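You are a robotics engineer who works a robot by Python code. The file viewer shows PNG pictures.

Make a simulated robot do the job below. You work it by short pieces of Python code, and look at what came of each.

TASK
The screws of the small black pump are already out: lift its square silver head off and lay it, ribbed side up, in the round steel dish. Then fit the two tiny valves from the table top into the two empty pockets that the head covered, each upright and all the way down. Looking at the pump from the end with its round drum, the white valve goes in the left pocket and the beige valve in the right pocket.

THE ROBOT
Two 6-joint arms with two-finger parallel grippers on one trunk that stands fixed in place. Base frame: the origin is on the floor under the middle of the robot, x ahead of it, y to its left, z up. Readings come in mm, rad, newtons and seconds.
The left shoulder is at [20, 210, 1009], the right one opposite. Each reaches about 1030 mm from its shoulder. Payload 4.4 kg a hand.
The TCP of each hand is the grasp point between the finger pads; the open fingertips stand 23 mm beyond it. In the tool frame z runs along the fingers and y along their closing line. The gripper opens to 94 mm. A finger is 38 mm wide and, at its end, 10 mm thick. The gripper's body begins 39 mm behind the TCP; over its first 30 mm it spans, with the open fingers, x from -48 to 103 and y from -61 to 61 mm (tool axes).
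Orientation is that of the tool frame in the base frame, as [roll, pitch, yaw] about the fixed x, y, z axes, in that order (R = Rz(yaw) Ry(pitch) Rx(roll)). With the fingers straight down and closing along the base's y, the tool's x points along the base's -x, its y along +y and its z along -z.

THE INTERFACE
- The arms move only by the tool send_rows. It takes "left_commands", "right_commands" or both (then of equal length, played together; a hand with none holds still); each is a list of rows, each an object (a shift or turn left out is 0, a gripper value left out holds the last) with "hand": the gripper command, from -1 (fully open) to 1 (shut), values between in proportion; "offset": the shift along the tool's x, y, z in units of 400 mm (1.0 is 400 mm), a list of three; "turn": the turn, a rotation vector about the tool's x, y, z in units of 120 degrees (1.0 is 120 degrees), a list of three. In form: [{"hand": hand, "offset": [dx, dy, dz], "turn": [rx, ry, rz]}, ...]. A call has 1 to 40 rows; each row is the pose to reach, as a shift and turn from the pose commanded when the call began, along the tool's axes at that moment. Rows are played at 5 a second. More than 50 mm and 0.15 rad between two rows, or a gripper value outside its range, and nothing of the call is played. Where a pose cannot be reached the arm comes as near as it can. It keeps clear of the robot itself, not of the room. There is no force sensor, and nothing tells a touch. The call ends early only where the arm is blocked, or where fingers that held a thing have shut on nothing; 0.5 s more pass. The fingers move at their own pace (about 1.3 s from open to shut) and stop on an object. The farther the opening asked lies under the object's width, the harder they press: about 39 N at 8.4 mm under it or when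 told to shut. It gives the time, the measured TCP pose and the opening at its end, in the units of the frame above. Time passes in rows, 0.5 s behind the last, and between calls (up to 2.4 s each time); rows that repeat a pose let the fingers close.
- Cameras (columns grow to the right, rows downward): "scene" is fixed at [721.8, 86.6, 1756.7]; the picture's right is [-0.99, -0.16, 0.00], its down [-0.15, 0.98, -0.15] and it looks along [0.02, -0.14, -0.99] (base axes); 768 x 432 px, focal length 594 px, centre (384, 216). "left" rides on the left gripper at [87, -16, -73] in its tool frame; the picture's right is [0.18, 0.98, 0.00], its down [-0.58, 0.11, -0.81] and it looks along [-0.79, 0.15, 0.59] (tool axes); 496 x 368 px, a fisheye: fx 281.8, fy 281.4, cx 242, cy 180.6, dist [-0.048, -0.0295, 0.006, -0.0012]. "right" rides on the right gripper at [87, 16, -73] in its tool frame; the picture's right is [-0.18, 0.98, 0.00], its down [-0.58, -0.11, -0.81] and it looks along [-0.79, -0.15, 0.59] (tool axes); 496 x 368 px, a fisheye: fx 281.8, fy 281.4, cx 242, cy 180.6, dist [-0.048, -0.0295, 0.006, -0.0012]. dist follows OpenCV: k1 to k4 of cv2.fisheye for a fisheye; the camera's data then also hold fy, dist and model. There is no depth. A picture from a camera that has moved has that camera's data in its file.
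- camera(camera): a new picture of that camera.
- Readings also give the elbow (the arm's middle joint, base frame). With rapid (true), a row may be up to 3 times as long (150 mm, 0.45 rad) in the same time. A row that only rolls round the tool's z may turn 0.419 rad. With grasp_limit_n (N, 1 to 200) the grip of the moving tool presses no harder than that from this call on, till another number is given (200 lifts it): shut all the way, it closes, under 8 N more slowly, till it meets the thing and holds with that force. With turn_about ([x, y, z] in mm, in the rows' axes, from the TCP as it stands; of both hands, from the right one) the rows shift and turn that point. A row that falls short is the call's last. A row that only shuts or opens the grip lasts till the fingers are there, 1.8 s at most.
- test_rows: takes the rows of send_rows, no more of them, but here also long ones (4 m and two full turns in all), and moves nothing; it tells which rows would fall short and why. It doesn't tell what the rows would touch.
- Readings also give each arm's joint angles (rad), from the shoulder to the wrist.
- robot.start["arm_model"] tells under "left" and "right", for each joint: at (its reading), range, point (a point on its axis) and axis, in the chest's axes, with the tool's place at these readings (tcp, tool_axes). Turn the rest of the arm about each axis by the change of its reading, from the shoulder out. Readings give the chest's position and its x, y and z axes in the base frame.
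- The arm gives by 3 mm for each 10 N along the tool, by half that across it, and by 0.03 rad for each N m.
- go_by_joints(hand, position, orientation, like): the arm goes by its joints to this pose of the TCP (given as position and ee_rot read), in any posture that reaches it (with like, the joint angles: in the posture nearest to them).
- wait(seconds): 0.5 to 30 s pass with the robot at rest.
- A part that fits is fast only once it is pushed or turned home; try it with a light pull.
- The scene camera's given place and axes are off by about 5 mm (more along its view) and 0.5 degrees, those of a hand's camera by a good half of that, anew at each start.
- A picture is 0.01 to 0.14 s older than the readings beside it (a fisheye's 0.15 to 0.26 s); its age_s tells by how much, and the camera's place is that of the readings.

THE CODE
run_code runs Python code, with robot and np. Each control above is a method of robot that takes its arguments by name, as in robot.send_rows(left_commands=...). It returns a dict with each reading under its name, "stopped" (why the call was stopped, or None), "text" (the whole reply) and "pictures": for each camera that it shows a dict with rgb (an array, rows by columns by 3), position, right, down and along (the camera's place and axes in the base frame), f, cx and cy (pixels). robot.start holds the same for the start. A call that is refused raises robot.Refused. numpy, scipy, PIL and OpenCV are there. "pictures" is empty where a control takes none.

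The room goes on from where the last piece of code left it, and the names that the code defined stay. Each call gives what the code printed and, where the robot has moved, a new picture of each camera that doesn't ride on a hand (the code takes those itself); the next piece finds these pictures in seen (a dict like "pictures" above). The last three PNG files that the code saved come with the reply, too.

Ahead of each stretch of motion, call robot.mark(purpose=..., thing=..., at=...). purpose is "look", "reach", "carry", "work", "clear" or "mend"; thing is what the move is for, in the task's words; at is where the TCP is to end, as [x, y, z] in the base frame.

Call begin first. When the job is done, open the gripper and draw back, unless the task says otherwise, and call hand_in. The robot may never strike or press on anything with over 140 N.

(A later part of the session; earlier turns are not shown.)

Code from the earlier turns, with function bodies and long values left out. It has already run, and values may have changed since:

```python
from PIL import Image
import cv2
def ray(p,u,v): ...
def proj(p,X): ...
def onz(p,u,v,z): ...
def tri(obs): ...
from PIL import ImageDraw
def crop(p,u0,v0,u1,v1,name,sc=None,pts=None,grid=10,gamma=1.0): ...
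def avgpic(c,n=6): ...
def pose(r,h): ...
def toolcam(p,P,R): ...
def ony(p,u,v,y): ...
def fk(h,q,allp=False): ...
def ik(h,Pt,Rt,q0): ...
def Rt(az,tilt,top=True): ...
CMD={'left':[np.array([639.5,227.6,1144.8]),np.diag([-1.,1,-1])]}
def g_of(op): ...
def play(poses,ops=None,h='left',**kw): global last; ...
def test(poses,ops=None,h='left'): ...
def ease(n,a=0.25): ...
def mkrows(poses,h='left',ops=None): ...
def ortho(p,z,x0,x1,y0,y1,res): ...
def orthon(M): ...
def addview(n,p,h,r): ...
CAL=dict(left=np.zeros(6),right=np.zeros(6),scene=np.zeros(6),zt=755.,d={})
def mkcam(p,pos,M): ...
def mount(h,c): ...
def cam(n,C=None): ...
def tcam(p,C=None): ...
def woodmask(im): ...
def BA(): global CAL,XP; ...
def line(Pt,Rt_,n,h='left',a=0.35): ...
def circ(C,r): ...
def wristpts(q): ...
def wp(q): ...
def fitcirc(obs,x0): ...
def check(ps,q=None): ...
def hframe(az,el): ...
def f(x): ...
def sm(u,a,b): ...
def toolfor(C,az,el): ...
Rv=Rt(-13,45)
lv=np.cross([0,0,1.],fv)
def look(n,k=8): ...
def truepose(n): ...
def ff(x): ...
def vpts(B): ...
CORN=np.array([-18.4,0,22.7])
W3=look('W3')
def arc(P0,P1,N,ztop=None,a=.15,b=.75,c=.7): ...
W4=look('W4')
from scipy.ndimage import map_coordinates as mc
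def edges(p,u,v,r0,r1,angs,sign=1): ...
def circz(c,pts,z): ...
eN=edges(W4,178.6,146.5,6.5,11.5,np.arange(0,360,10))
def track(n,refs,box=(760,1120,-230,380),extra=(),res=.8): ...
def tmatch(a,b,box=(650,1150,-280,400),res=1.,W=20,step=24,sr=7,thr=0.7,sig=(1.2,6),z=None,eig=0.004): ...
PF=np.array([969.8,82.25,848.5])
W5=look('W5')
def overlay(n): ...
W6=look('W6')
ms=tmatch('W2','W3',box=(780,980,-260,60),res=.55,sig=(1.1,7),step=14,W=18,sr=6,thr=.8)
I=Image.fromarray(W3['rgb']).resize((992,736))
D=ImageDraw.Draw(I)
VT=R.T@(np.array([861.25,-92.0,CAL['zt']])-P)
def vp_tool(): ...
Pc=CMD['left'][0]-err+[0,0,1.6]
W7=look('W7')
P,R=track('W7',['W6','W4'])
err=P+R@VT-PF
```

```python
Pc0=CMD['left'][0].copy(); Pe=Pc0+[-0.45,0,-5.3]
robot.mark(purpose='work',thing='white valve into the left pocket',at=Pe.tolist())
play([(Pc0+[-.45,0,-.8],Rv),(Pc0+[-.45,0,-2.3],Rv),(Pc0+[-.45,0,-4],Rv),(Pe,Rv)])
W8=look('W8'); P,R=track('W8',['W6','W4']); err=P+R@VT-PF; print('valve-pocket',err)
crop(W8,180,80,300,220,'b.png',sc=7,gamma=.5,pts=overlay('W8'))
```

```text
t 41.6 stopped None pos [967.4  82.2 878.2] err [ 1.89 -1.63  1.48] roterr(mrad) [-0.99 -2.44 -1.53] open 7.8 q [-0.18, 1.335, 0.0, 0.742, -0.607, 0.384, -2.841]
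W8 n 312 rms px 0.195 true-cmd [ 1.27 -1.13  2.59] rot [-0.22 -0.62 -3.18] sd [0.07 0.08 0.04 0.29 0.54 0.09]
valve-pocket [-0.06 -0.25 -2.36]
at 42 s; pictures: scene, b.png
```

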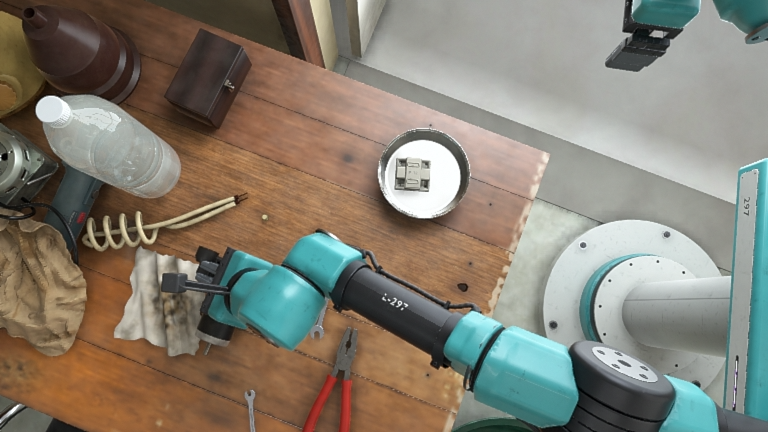

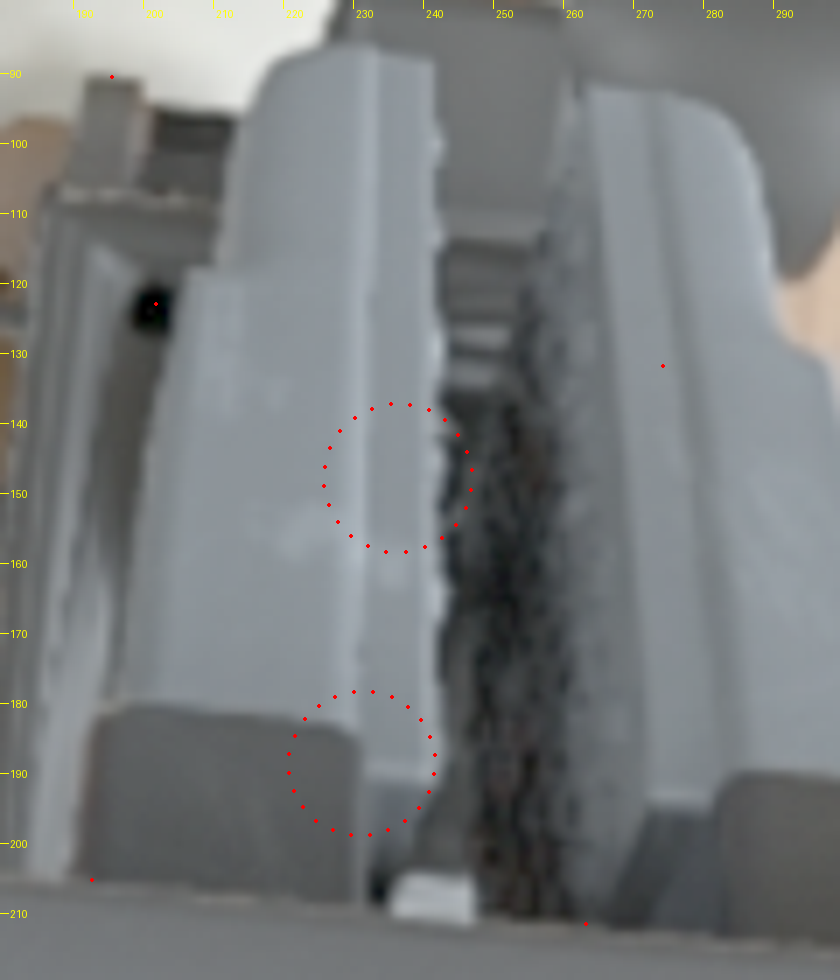

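```python
Pe2=Pe+[0,0.1,-2.4]
robot.mark(purpose='work',thing='white valve into the left pocket',at=Pe2.tolist())
play(line(Pe2,Rv,2))
W9=look('W9'); P,R=track('W9',['W6','W4']); err=P+R@VT-PF; print('valve-pocket',err)
crop(W9,180,80,300,220,'b.png',sc=7,gamma=.5,pts=overlay('W9'))
```

```text
t 42.3 stopped None pos [966.9  82.  878.1] err [ 1.39 -1.93  3.78] roterr(mrad) [ 0.97 -3.92  2.73] open 7.8 q [-0.18, 1.332, 0.0, 0.75, -0.618, 0.375, -2.833]
W9 n 303 rms px 0.176 true-cmd [ 1.02 -1.4   4.61] rot [-0.62 -4.66 -3.81] sd [0.07 0.08 0.04 0.29 0.54 0.09]
valve-pocket [-0.18 -0.42 -2.74]
at 42 s; pictures: scene, b.png
```

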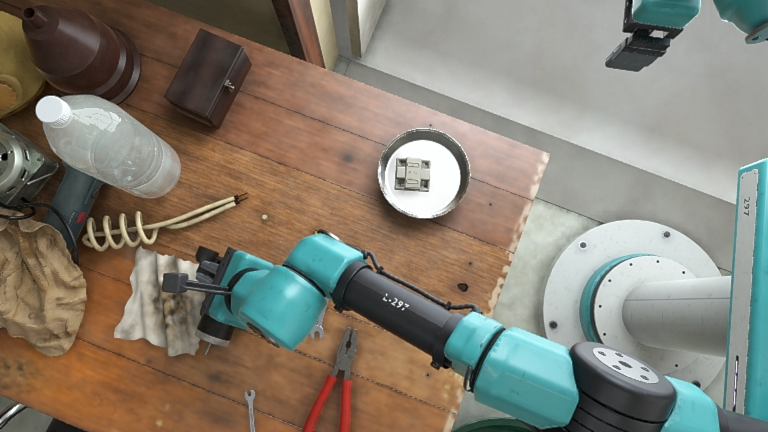

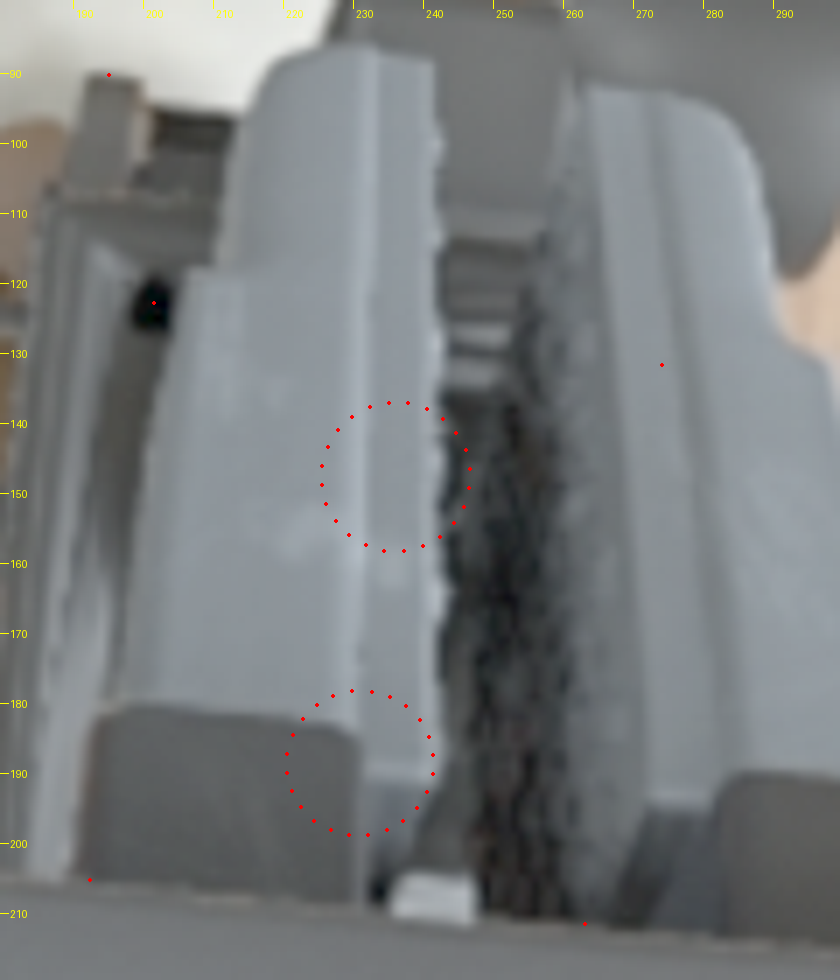

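```python
def warp(a,b,z,u0,v0,u1,v1,sc):
    ca,cb=cam(a),cam(b); us=np.arange(u0,u1+1,2.); vs=np.arange(v0,v1+1,2.)
    g=np.array([[proj(ca,onz(cb,u,v,z)) for u in us] for v in vs])
    uu,vv=np.meshgrid(np.arange(0,u1-u0,1/sc)/2,np.arange(0,v1-v0,1/sc)/2)
    m=[mc(g[...,k],[vv,uu],order=1).astype(np.float32) for k in (0,1)]
    return cv2.remap(ca['rgb'].astype(np.float32),m[0],m[1],cv2.INTER_CUBIC)
def nrm(I,mx): return (np.clip(I/mx,0,1)**.8*255).astype(np.uint8)
box=(234,126,256,206,11)
T=[nrm(warp('W6','W6',848,*box),45)]+[nrm(warp('W4','W6',z,*box),60) for z in (843,846,849,852)]
I=Image.fromarray(np.hstack(T)); D=ImageDraw.Draw(I)
for k in range(5):
    for u,v in [(244,186),(246,140),(244,138),(248,143),(242,192)]:
        x=k*242+(u-234)*11; y=(v-126)*11; D.ellipse([x-1,y-1,x+1,y+1],fill=(255,0,0))
I.save('a.png')
box=(180,100,210,140,9)
T=[nrm(warp('W8','W8',848,*box),90)]+[nrm(warp('W4','W8',z,*box),90) for z in (843,846,849,852)]
I=Image.fromarray(np.hstack(T)); D=ImageDraw.Draw(I)
for k in range(5):
    for u,v in [(200,123.7),(196.7,123.7),(200,120.2),(200,127.2),(203.3,123.7)]:
        x=k*270+(u-180)*9; y=(v-100)*9; D.ellipse([x-1,y-1,x+1,y+1],fill=(255,0,0))
I.save('b.png')
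T=[nrm(warp(n,n,848,234,132,256,166,11),m) for n,m in (('W4',120),('W6',45),('W7',45),('W8',45),('W9',45))]
Image.fromarray(np.hstack(T)).save('c.png')
```

```text
at 42 s; pictures: a.png, b.png, c.png
```

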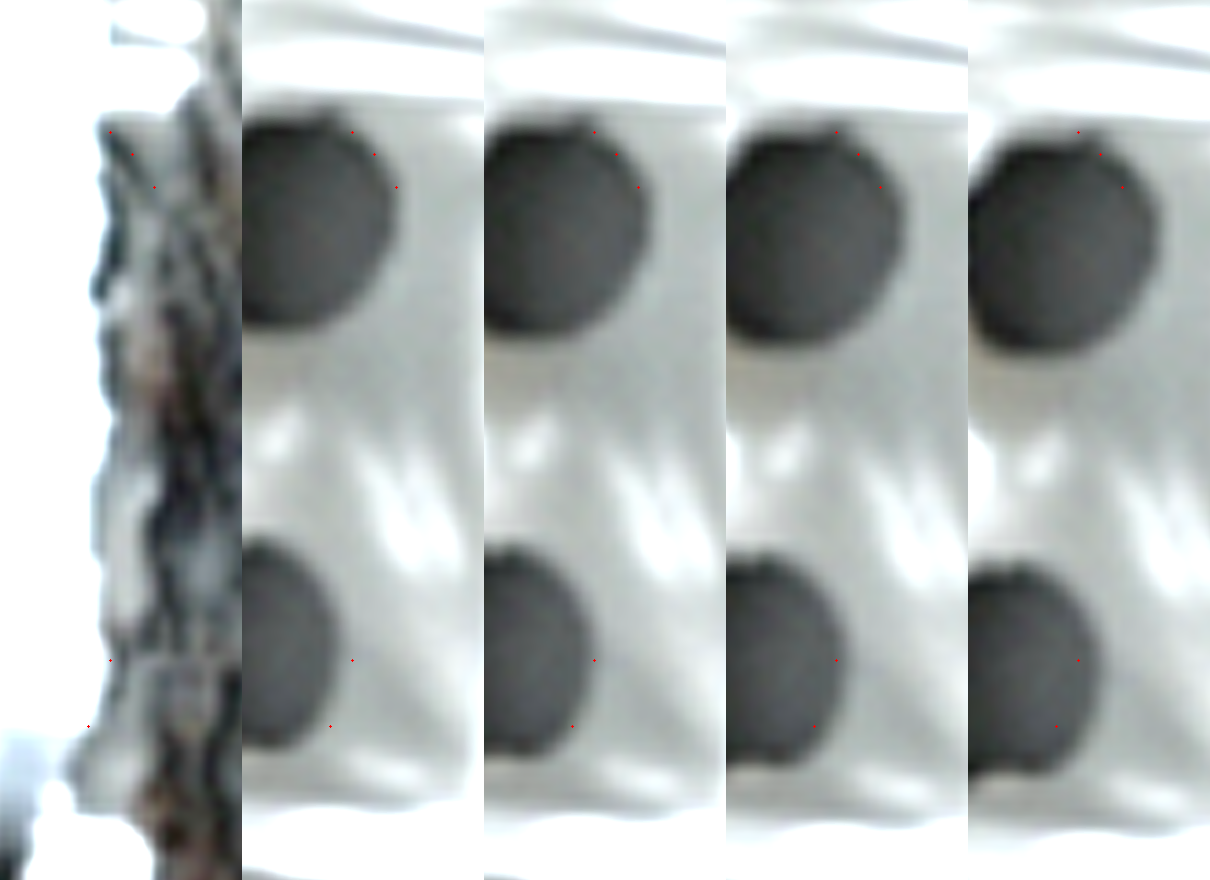

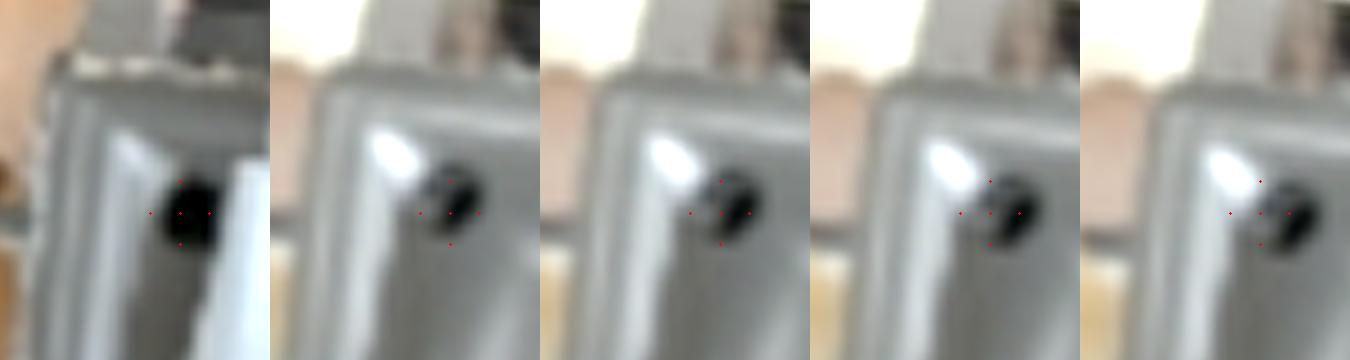

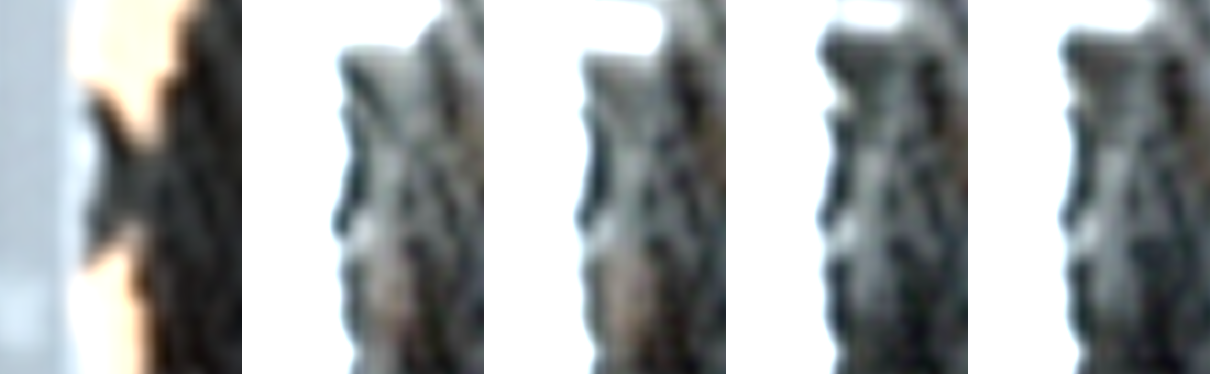

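```python
PF=np.array([969.72,82.15,849.5]); PN=np.array([948.86,87.05,849.5])
Pe3=Pe+[0,0.1,0.2]
robot.mark(purpose='clear',thing='white valve in the left pocket',at=Pe3.tolist())
play([(Pe3,Rv),(Pe3,Rv)],ops=[None,22])
W10=look('W10'); P,R=track('W10',['W6','W4']); print('nominal foot-pocket',P+R@VT-PF)
crop(W10,205,120,275,210,'b.png',sc=11,gamma=.45,grid=5,pts=overlay('W10'))
```

```text
t 42.9 stopped None pos [966.9  82.3 878.2] err [ 1.39 -1.63  1.28] roterr(mrad) [-2.39  0.96 -0.65] open 21.8 q [-0.18, 1.333, 0.0, 0.742, -0.599, 0.386, -2.848]
W10 n 306 rms px 0.132 true-cmd [ 1.11 -1.11  2.06] rot [-3.39  2.57 -4.28] sd [0.07 0.08 0.04 0.28 0.52 0.09]
nominal foot-pocket [-0.25 -0.13 -3.7 ]
at 43 s; pictures: scene, b.png
```

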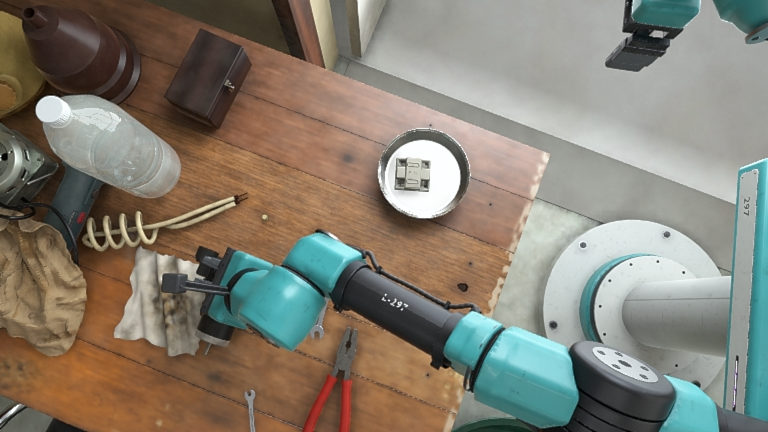

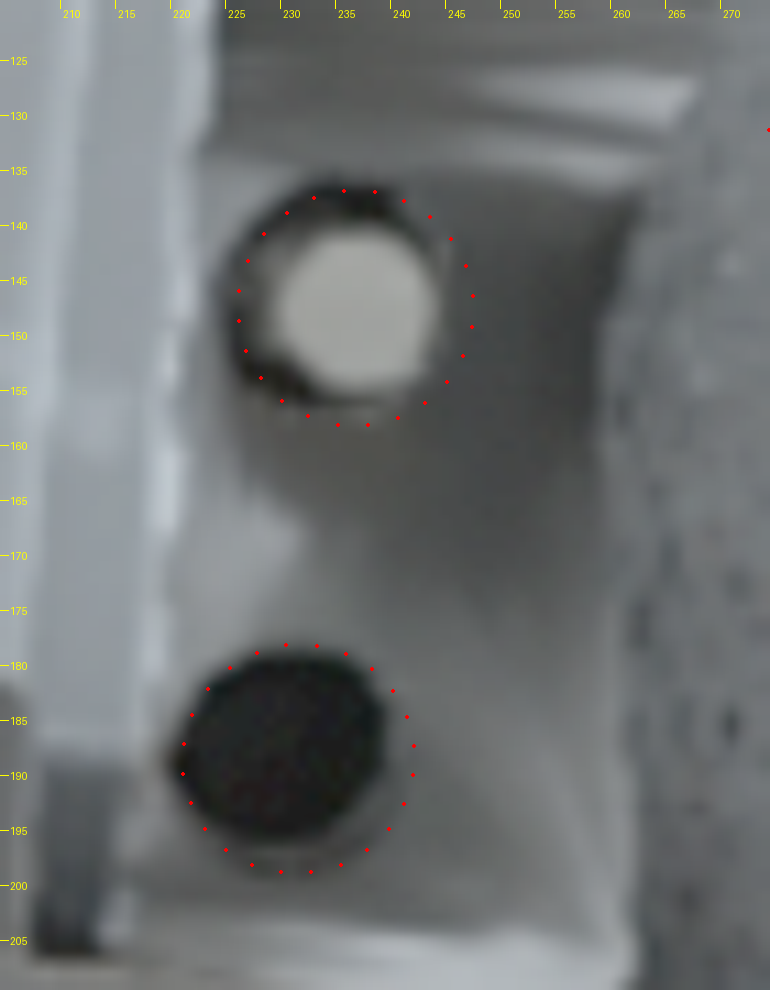

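```python
eN10=edges(W10,230,187.3,7.5,12.5,np.arange(-110,130,10))
for z in (843,845,847,849): print(z,circz(cam('W4'),eN,z),circz(cam('W10'),eN10,z))
print(tri([(cam('W4'),178.6,146.5),(cam('W10'),230,187.3)]))
Bv=XP['beige'].copy(); OFF=np.array([1.0,-0.9,1.2])
Pb1=np.array([*Bv[:2],842])-Rv@CORN-OFF
ps=arc(CMD['left'][0],Pb1,13,ztop=900,a=.2,b=.35,c=.62)
q=check(ps); check([(Pb1-[0,0,75],Rv)],q); test(ps)
robot.mark(purpose='reach',thing='beige valve',at=Pb1.tolist())
play(ps,ops=[None]*4+[26]*9)
B1=look('B1'); P,R=track('B1',['W4','W6','W1']); S6=avgpic('scene')
crop(B1,0,0,496,368,'a.png',sc=2,grid=50)
crop(B1,0,70,90,190,'b.png',sc=9,gamma=.6)
crop(S6,195,250,255,310,'c.png',sc=14,gamma=.6)
```

```text
843 [948.73  87.74   5.9 ] [948.51  86.98   5.28]
845 [948.77  87.53   5.83] [948.16  87.4    5.92]
847 [948.81  87.32   5.77] [949.28  87.25   5.14]
849 [948.85  87.1    5.7 ] [948.95  87.66   5.76]
(array([948.49,  87.39, 843.36]), [0.06, 0.06])
[965.51  83.93 879.77] [-0.18  1.33  0.    0.76 -0.62  0.38 -2.83] 0.0 link [797.64  17.08 981.56] 941
[965.51  83.93 886.38] [-0.18  1.32  0.    0.76 -0.61  0.39 -2.84] 0.0 link [798.17  16.68 988.77] 948
[965.37  83.46 893.79] [-0.19  1.31  0.    0.75 -0.6   0.4  -2.85] 0.0 link [798.47  15.88 996.69] 956
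[963.91  78.52 899.07] [-0.19  1.3   0.    0.77 -0.61  0.4  -2.83] 0.0 link [ 795.83   11.83 1000.62] 960
[961.14  69.15 900.  ] [-0.2   1.3   0.    0.79 -0.65  0.39 -2.78] 0.0 link [790.14   4.86 998.17] 958
[957.4   56.51 900.  ] [-0.21  1.29  0.    0.82 -0.71  0.37 -2.72] 0.0 link [782.53  -4.11 993.57] 953
[953.04  41.78 900.  ] [-0.23  1.29  0.    0.85 -0.77  0.36 -2.64] 0.0 link [773.99 -14.15 988.44] 949
[948.41  26.11 900.  ] [-0.24  1.29  0.    0.88 -0.83  0.35 -2.56] 0.0 link [765.38 -24.5  983.37] 945
[943.84  10.67 897.14] [-0.26  1.29  0.    0.91 -0.9   0.34 -2.48] 0.0 link [757.09 -33.91 975.52] 938
[939.69  -3.37 889.71] [-0.27  1.3   0.    0.93 -0.98  0.33 -2.4 ] 0.0 link [749.45 -41.08 963.14] 926
[936.3  -14.84 880.68] [-0.27  1.31  0.    0.94 -1.05  0.32 -2.32] 0.0 link [743.32 -45.91 949.95] 914
[934.01 -22.57 873.07] [-0.27  1.32  0.    0.95 -1.1   0.31 -2.27] 0.0 link [739.3  -48.62 939.53] 904
[933.18 -25.41 869.86] [-0.27  1.32  0.    0.96 -1.12  0.31 -2.24] 0.0 link [737.86 -49.48 935.29] 900
[933.18 -25.41 794.86] [-0.22  1.42  0.    0.94 -1.39  0.25 -2.  ] 0.0 link [733.41 -25.45 850.55] 818
every row is in reach
t 46.0 stopped None pos [934.4 -26.8 869.5] err [ 1.22 -1.39 -0.36] roterr(mrad) [-1.7   0.8  -0.94] open 25.6 q [-0.276, 1.325, 0.0, 0.944, -1.093, 0.314, -2.269]
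B1 n 126 rms px 0.201 true-cmd [ 0.41 -0.2  -0.02] rot [-2.05 -1.84 -2.38] sd [0.36 0.18 0.32 1.61 2.44 0.89]
at 46 s; pictures: scene, a.png, b.png, c.png
```

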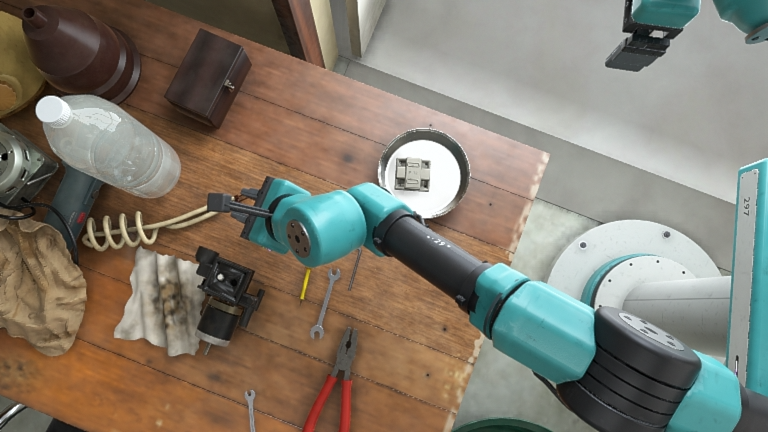

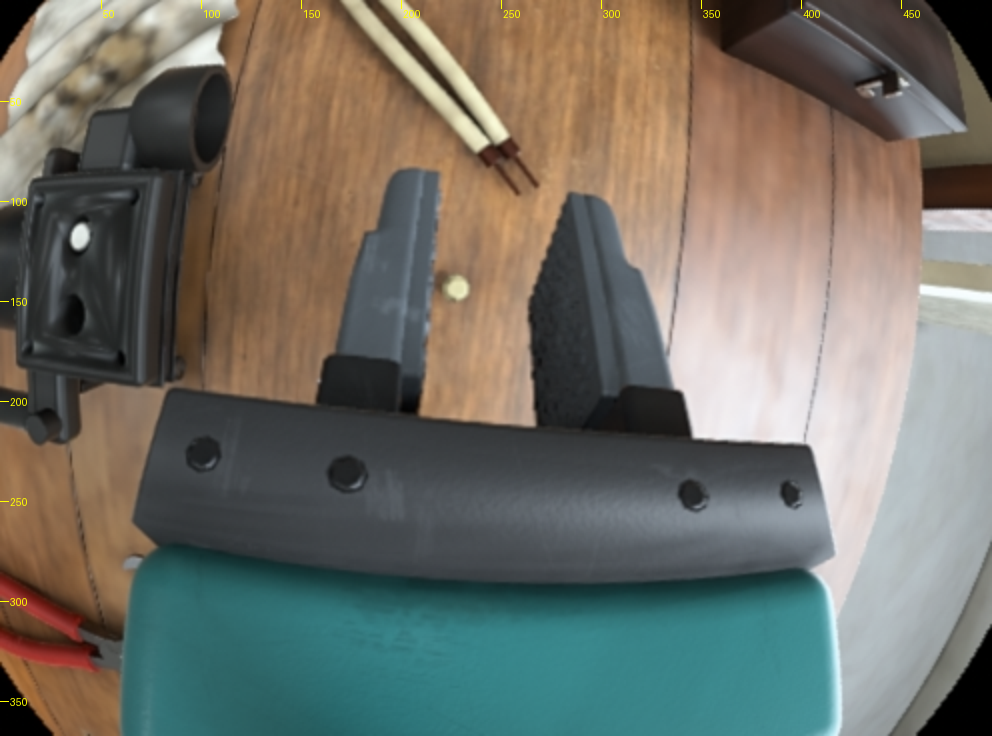

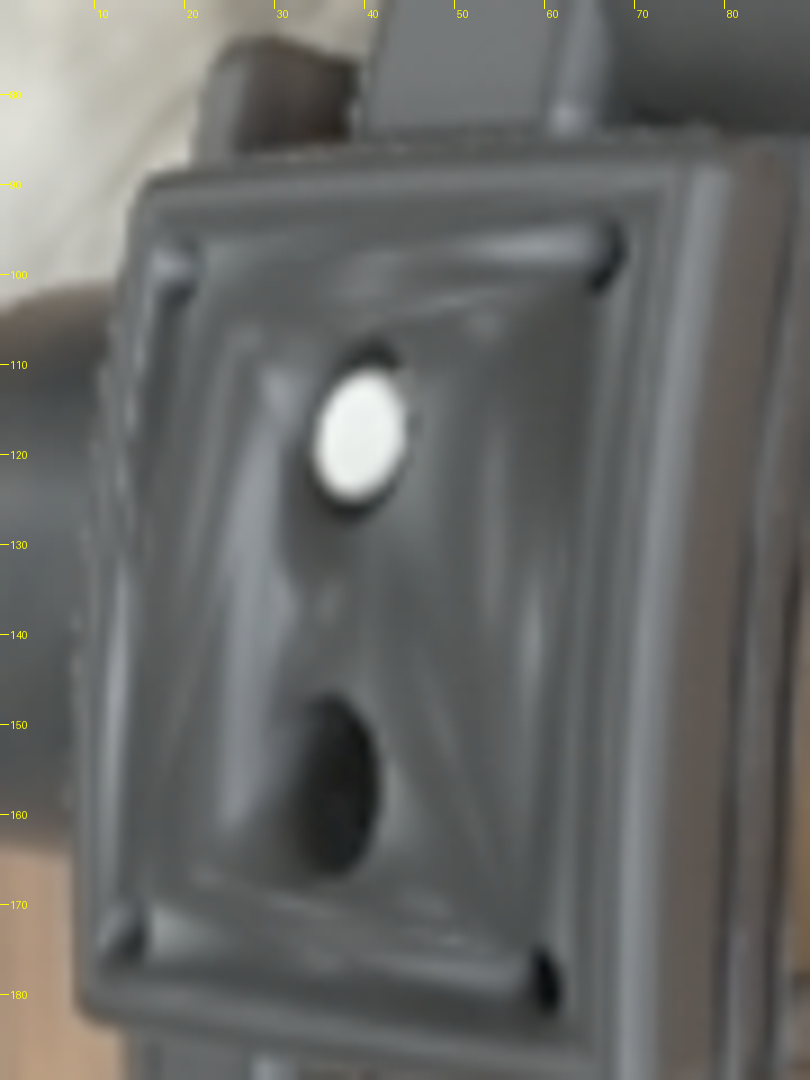

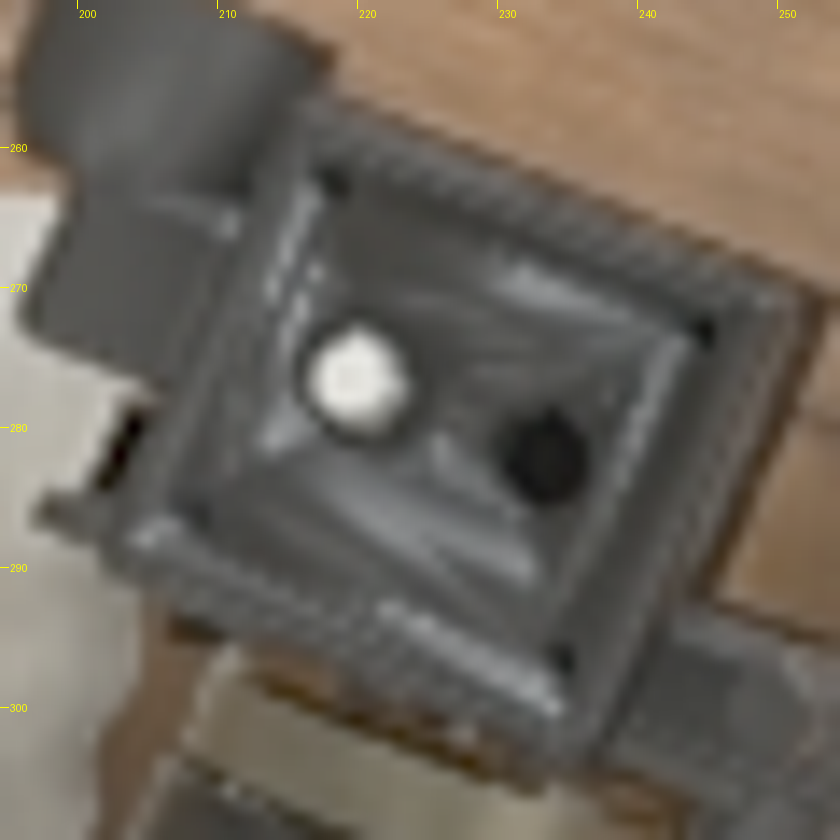

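```python
print('white top',tri([(cam('W10'),236.9,147.4),(cam('B1'),39.5,118)]))
print('near mouth',tri([(cam('W10'),230,187.3),(cam('B1'),35.5,157)]))
print('screw holes',tri([(cam('W4'),145.3,161.5),(cam('B1'),13,173)]),onz(cam('B1'),59,178.5,849.5),onz(cam('B1'),66,97.7,849.5))
print('beige',onz(cam('B1'),228.3,143,772.5),Bv)
Pb2=np.array([*Bv[:2],770.])-Rv@CORN-[.7,-.8,1.3]
robot.mark(purpose='reach',thing='beige valve',at=Pb2.tolist())
play(line(Pb2,Rv,8))
B2=look('B2'); P,R=track('B2',['B1','W2','W1'],box=(830,1060,-200,120),res=.6)
c=cam('B2'); u,v=proj(c,Bv).round().astype(int); print('corner',P+R@CORN)
B0=Bv.copy(); B0[2]=CAL['zt']
crop(B2,u-40,v-30,u+40,v+30,'b.png',sc=14,grid=5,pts=proj(c,vpts(B0)),gamma=.7)
crop(B2,0,0,496,368,'a.png',sc=2,grid=50)
```

```text
white top (array([969.5 ,  82.14, 848.86]), [0.27, 0.27])
near mouth (array([948.73,  87.94, 848.3 ]), [0.69, 0.69])
screw holes (array([942.3 , 107.53, 851.89]), [0.3, 0.3]) [933.92  71.53 849.5 ] [975.99  61.87 849.5 ]
beige [937.64 -27.2  772.5 ] [937.14 -27.   772.5 ]
t 47.8 stopped None pos [933.7 -27.3 797.3] err [ 0.22 -1.79 -0.46] roterr(mrad) [-2.39  0.96 -1.65] open 25.6 q [-0.225, 1.415, 0.0, 0.937, -1.36, 0.25, -2.026]
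B2 n 142 rms px 0.207 true-cmd [ 0.2  -0.55  1.81] rot [-2.85  1.03 -2.94] sd [0.06 0.06 0.09 0.63 1.47 0.22]
corner [936.6  -26.83 770.5 ]
at 48 s; pictures: scene, b.png, a.png
```

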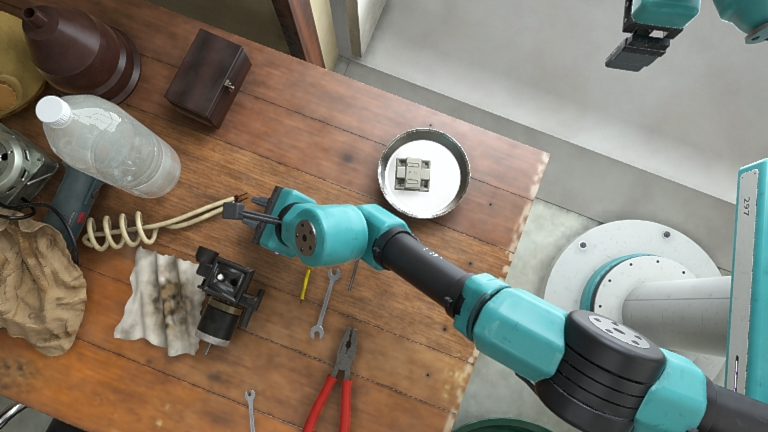

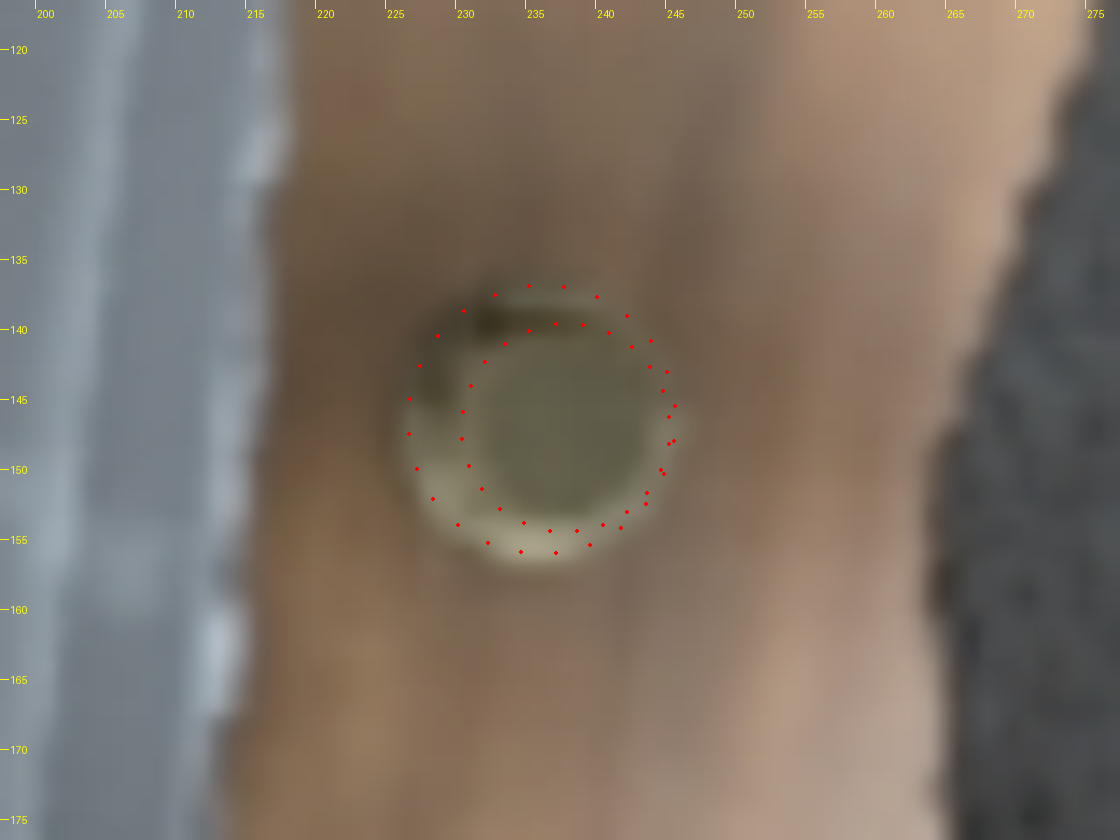

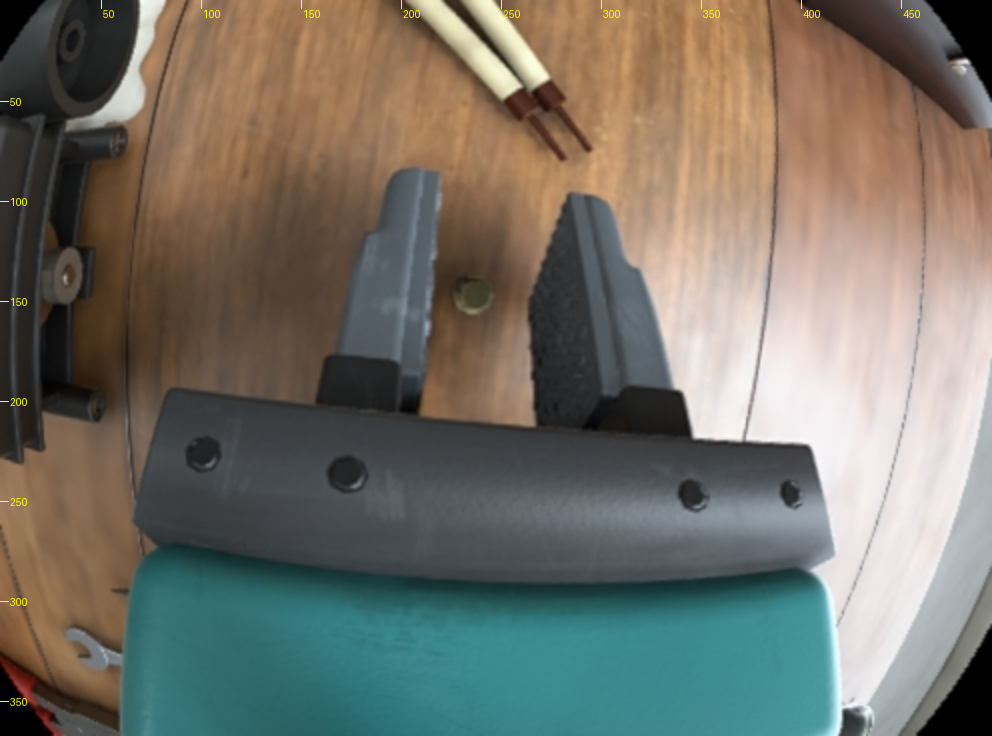

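```python
Pb3=CMD['left'][0]+[0.35,-0.1,-3.8]
robot.mark(purpose='reach',thing='beige valve',at=Pb3.tolist())
ps=line(Pb3,Rv,2)
play(ps+[ps[-1]],ops=[18,18,0],grasp_limit_n=20)
B3=look('B3'); P,R=track('B3',['B2'],box=(830,1060,-200,120),res=.55)
B0=onz(cam('B2'),235.9,146.7,CAL['zt']+4); B0[2]=CAL['zt']
VTW=VT.copy(); VT=R.T@(B0-P); print('valve foot in tool',VT,'rel corner (world)',R@(VT-CORN)); VT[1]=0
crop(B3,222,128,262,168,'a.png',sc=16,grid=5,gamma=.5,pts=proj(tcam(B3),np.vstack(vp_tool())))
for z in (847,849.5): print(onz(cam('W10'),230,187.3,z),onz(cam('W10'),231,188,z),onz(cam('W4'),178.6,146.5,z),onz(cam('W10'),235.5,146.8,z))
crop(W10,212,170,250,206,'b.png',sc=20,grid=5,gamma=.4,pts=proj(cam('W10'),circ(PN,5.7)))
```

```text
t 49.2 stopped None pos [935.3 -26.8 795.3] err [ 1.47 -1.19  1.34] roterr(mrad) [-2.39  0.96 -0.65] open 7.6 q [-0.225, 1.426, 0.0, 0.925, -1.351, 0.25, -2.035]
B3 n 178 rms px 0.124 true-cmd [ 0.79 -1.18  0.89] rot [-3.65 -0.73 -2.61] sd [0.04 0.04 0.06 0.45 1.04 0.17]
valve foot in tool [-22.51  -0.66  25.79] rel corner (world) [-0.55  0.78 -5.09]
[949.15  87.68 847.  ] [948.71  87.19 847.  ] [948.61  86.97 847.  ] [970.05  82.56 847.  ]
[949.63  87.84 849.5 ] [949.2   87.36 849.5 ] [948.67  86.71 849.5 ] [970.17  82.81 849.5 ]
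at 49 s; pictures: scene, a.png, b.png
```

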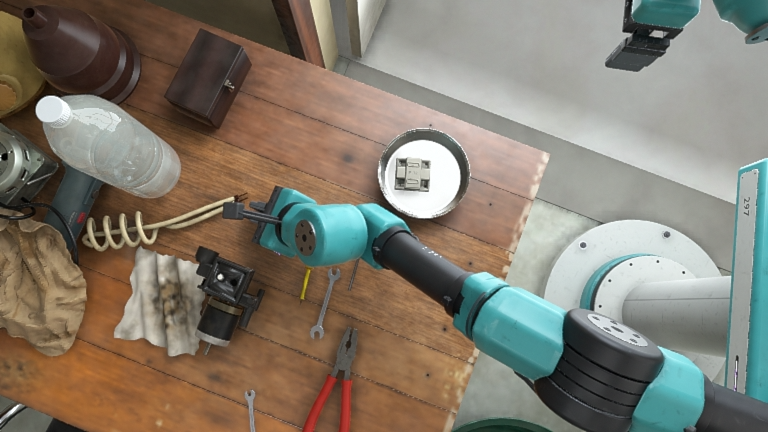

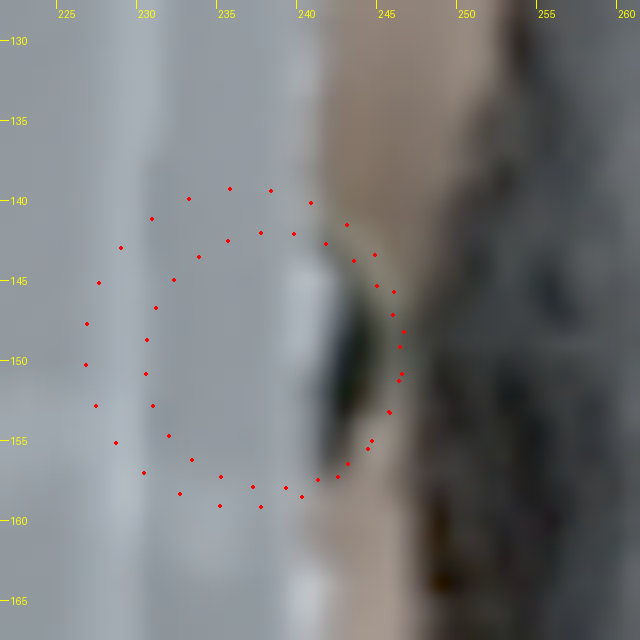

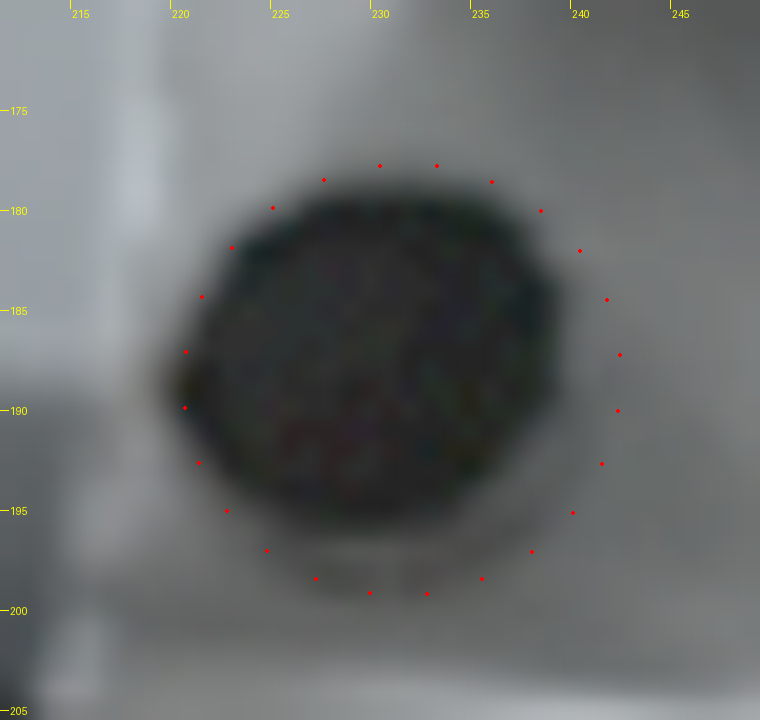

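```python
PN=np.array([948.8,87.2,849.5])
Pn1=PN+[0,0,4]-Rv@VT-[.9,-.9,1.2]
ps=arc(CMD['left'][0],Pn1,20,ztop=900,a=.32,b=.58,c=.78)
for p,_ in ps: print(p,round((p-ps[0][0])@lv))
test(ps)
robot.mark(purpose='carry',thing='beige valve to the right pocket',at=Pn1.tolist())
play(ps)
B4=look('B4'); P,R=track('B4',['W6','W4','L3']); err=P+R@VT-PN; print('valve-pocket',err)
crop(B4,170,40,310,200,'b.png',sc=6,gamma=.5,pts=overlay('B4'))
crop(B4,222,128,262,168,'a.png',sc=16,grid=5,gamma=.4,pts=proj(tcam(B3),np.vstack(vp_tool())))
```

```text
[933.83 -25.61 796.19] 0
[933.83 -25.61 802.33] 0
[933.83 -25.61 811.57] 0
[933.83 -25.61 823.09] 0
[933.83 -25.61 836.08] 0
[933.83 -25.61 849.72] 0
[933.89 -24.96 863.2 ] 1
[934.28 -21.24 875.7 ] 4
[934.96 -14.68 886.41] 11
[935.87  -5.84 894.5 ] 20
[936.97   4.75 899.18] 30
[938.19  16.54 900.  ] 42
[939.47  28.99 900.  ] 54
[940.77  41.54 900.  ] 67
[942.02  53.65 900.  ] 79
[943.18  64.79 899.68] 90
[944.17  74.4  896.76] 100
[944.95  81.94 892.3 ] 107
[945.46  86.86 888.23] 112
[945.64  88.62 886.45] 114
every row is in reach
t 53.5 stopped None pos [946.5  86.6 887.2] err [ 0.86 -2.02  0.75] roterr(mrad) [-2.39  0.96 -0.65] open 7.6 q [-0.169, 1.234, 0.0, 0.974, -0.836, 0.278, -2.604]
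B4 n 519 rms px 0.18 true-cmd [ 0.93 -2.37  2.22] rot [-3.46 -0.03 -4.23] sd [0.06 0.07 0.04 0.23 0.44 0.08]
valve-pocket [ 0.02 -1.6   5.02]
at 54 s; pictures: scene, b.png, a.png
```

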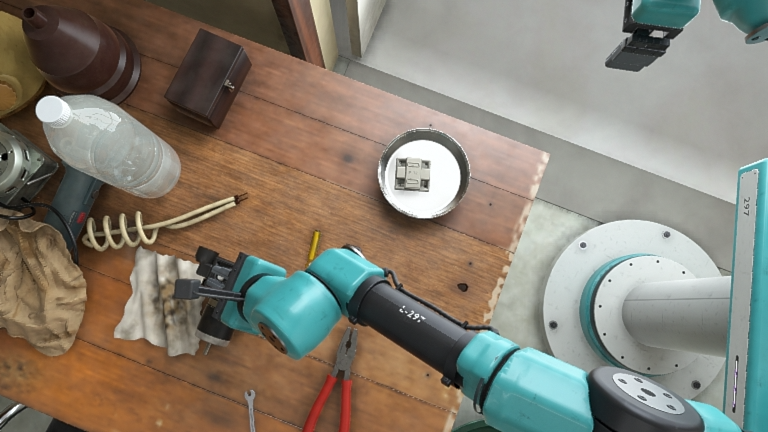

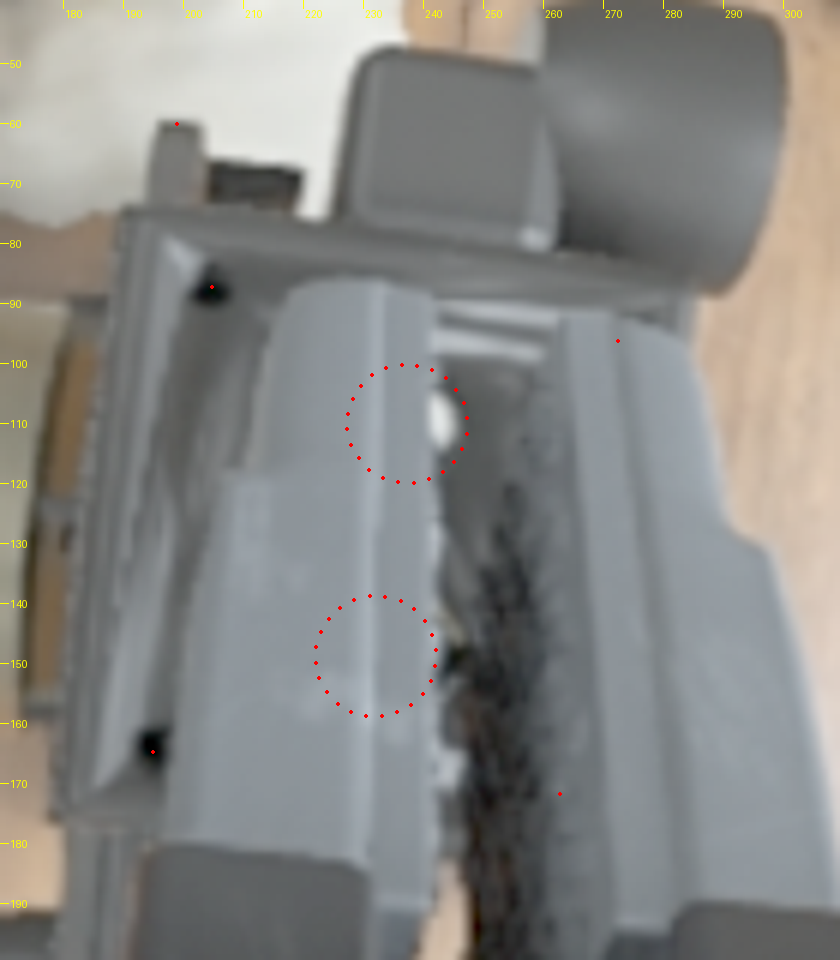

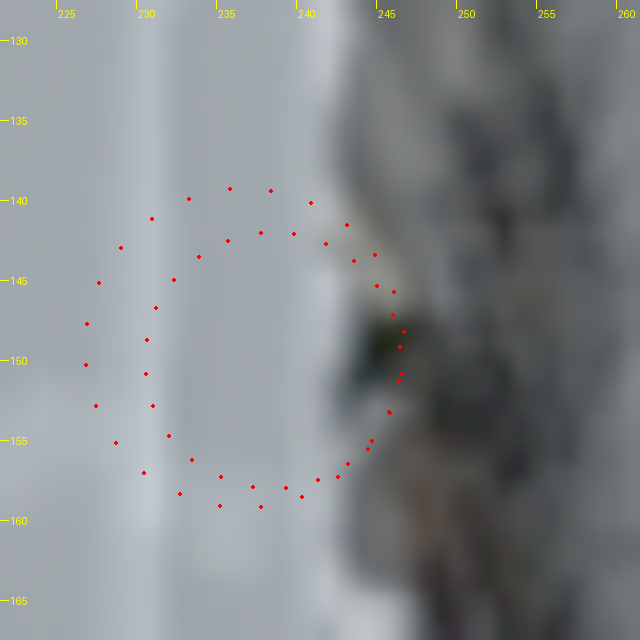

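```python
B4=look('B4'); P,R=track('B4',['W6','W4','L3']); err=P+R@VT-PN; print('valve-pocket',err)
Pc=CMD['left'][0]-err*[1,.75,1]+[0,0,1.3]
robot.mark(purpose='carry',thing='beige valve to the right pocket',at=Pc.tolist())
play(line(Pc,Rv,3))
B5=look('B5'); P,R=track('B5',['W6','W4','L3']); err=P+R@VT-PN; print('valve-pocket',err)
crop(B5,170,40,310,200,'b.png',sc=6,gamma=.5,pts=overlay('B5'))
```

```text
B4 n 519 rms px 0.181 true-cmd [ 0.93 -2.34  2.22] rot [-3.55  0.03 -4.21] sd [0.06 0.07 0.04 0.23 0.43 0.08]
valve-pocket [ 0.03 -1.57  5.02]
t 54.3 stopped None pos [946.5  88.7 883.9] err [ 0.88 -1.1   1.17] roterr(mrad) [-2.39  0.96 -0.65] open 7.6 q [-0.166, 1.236, 0.0, 0.979, -0.852, 0.272, -2.59]
B5 n 509 rms px 0.192 true-cmd [ 1.15 -1.26  2.23] rot [-3.01  0.41 -3.54] sd [0.06 0.07 0.04 0.23 0.42 0.08]
valve-pocket [0.2  0.71 1.31]
at 54 s; pictures: scene, b.png
```

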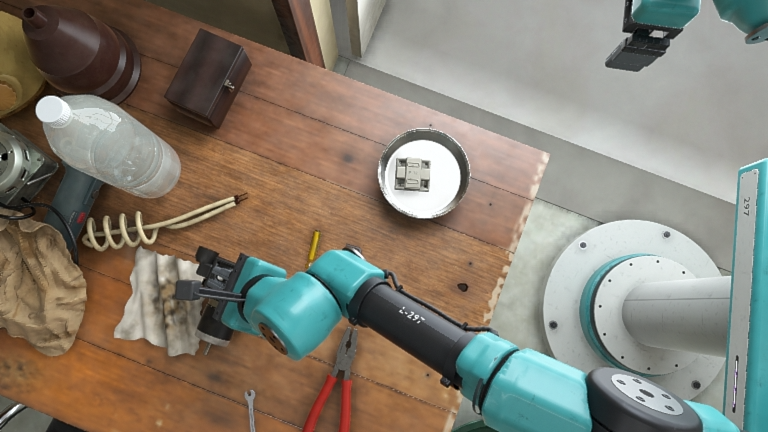

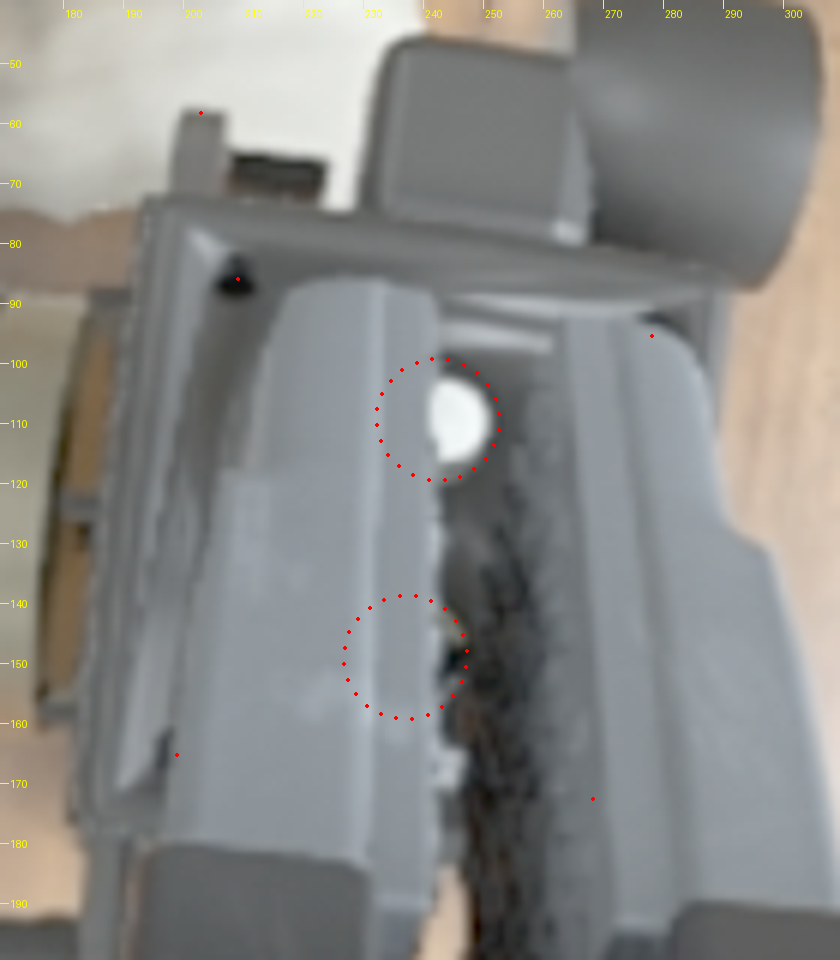

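```python
Pc0=CMD['left'][0].copy(); dxy=np.array([-.2,-.65,0]); Pe=Pc0+dxy+[0,0,-5.5]
robot.mark(purpose='work',thing='beige valve into the right pocket',at=Pe.tolist())
play([(Pc0+dxy+[0,0,-k],Rv) for k in (.3,1.2,2.8,4.4,5.5)])
B6=look('B6'); P,R=track('B6',['W6','W4','L3']); err=P+R@VT-PN; print('valve-pocket',err)
crop(B6,170,40,310,200,'b.png',sc=6,gamma=.5,pts=overlay('B6'))
```

```text
t 55.6 stopped None pos [947.9  89.2 878.5] err [2.48 0.05 1.27] roterr(mrad) [-3.52 -0.84 -0.36] open 7.6 q [-0.162, 1.241, 0.0, 0.983, -0.873, 0.264, -2.571]
B6 n 506 rms px 0.215 true-cmd [ 1.22 -0.59  1.83] rot [-3.64 -0.25 -3.53] sd [0.06 0.07 0.04 0.23 0.43 0.09]
valve-pocket [ 0.1   0.7  -4.59]
at 56 s; pictures: scene, b.png
```

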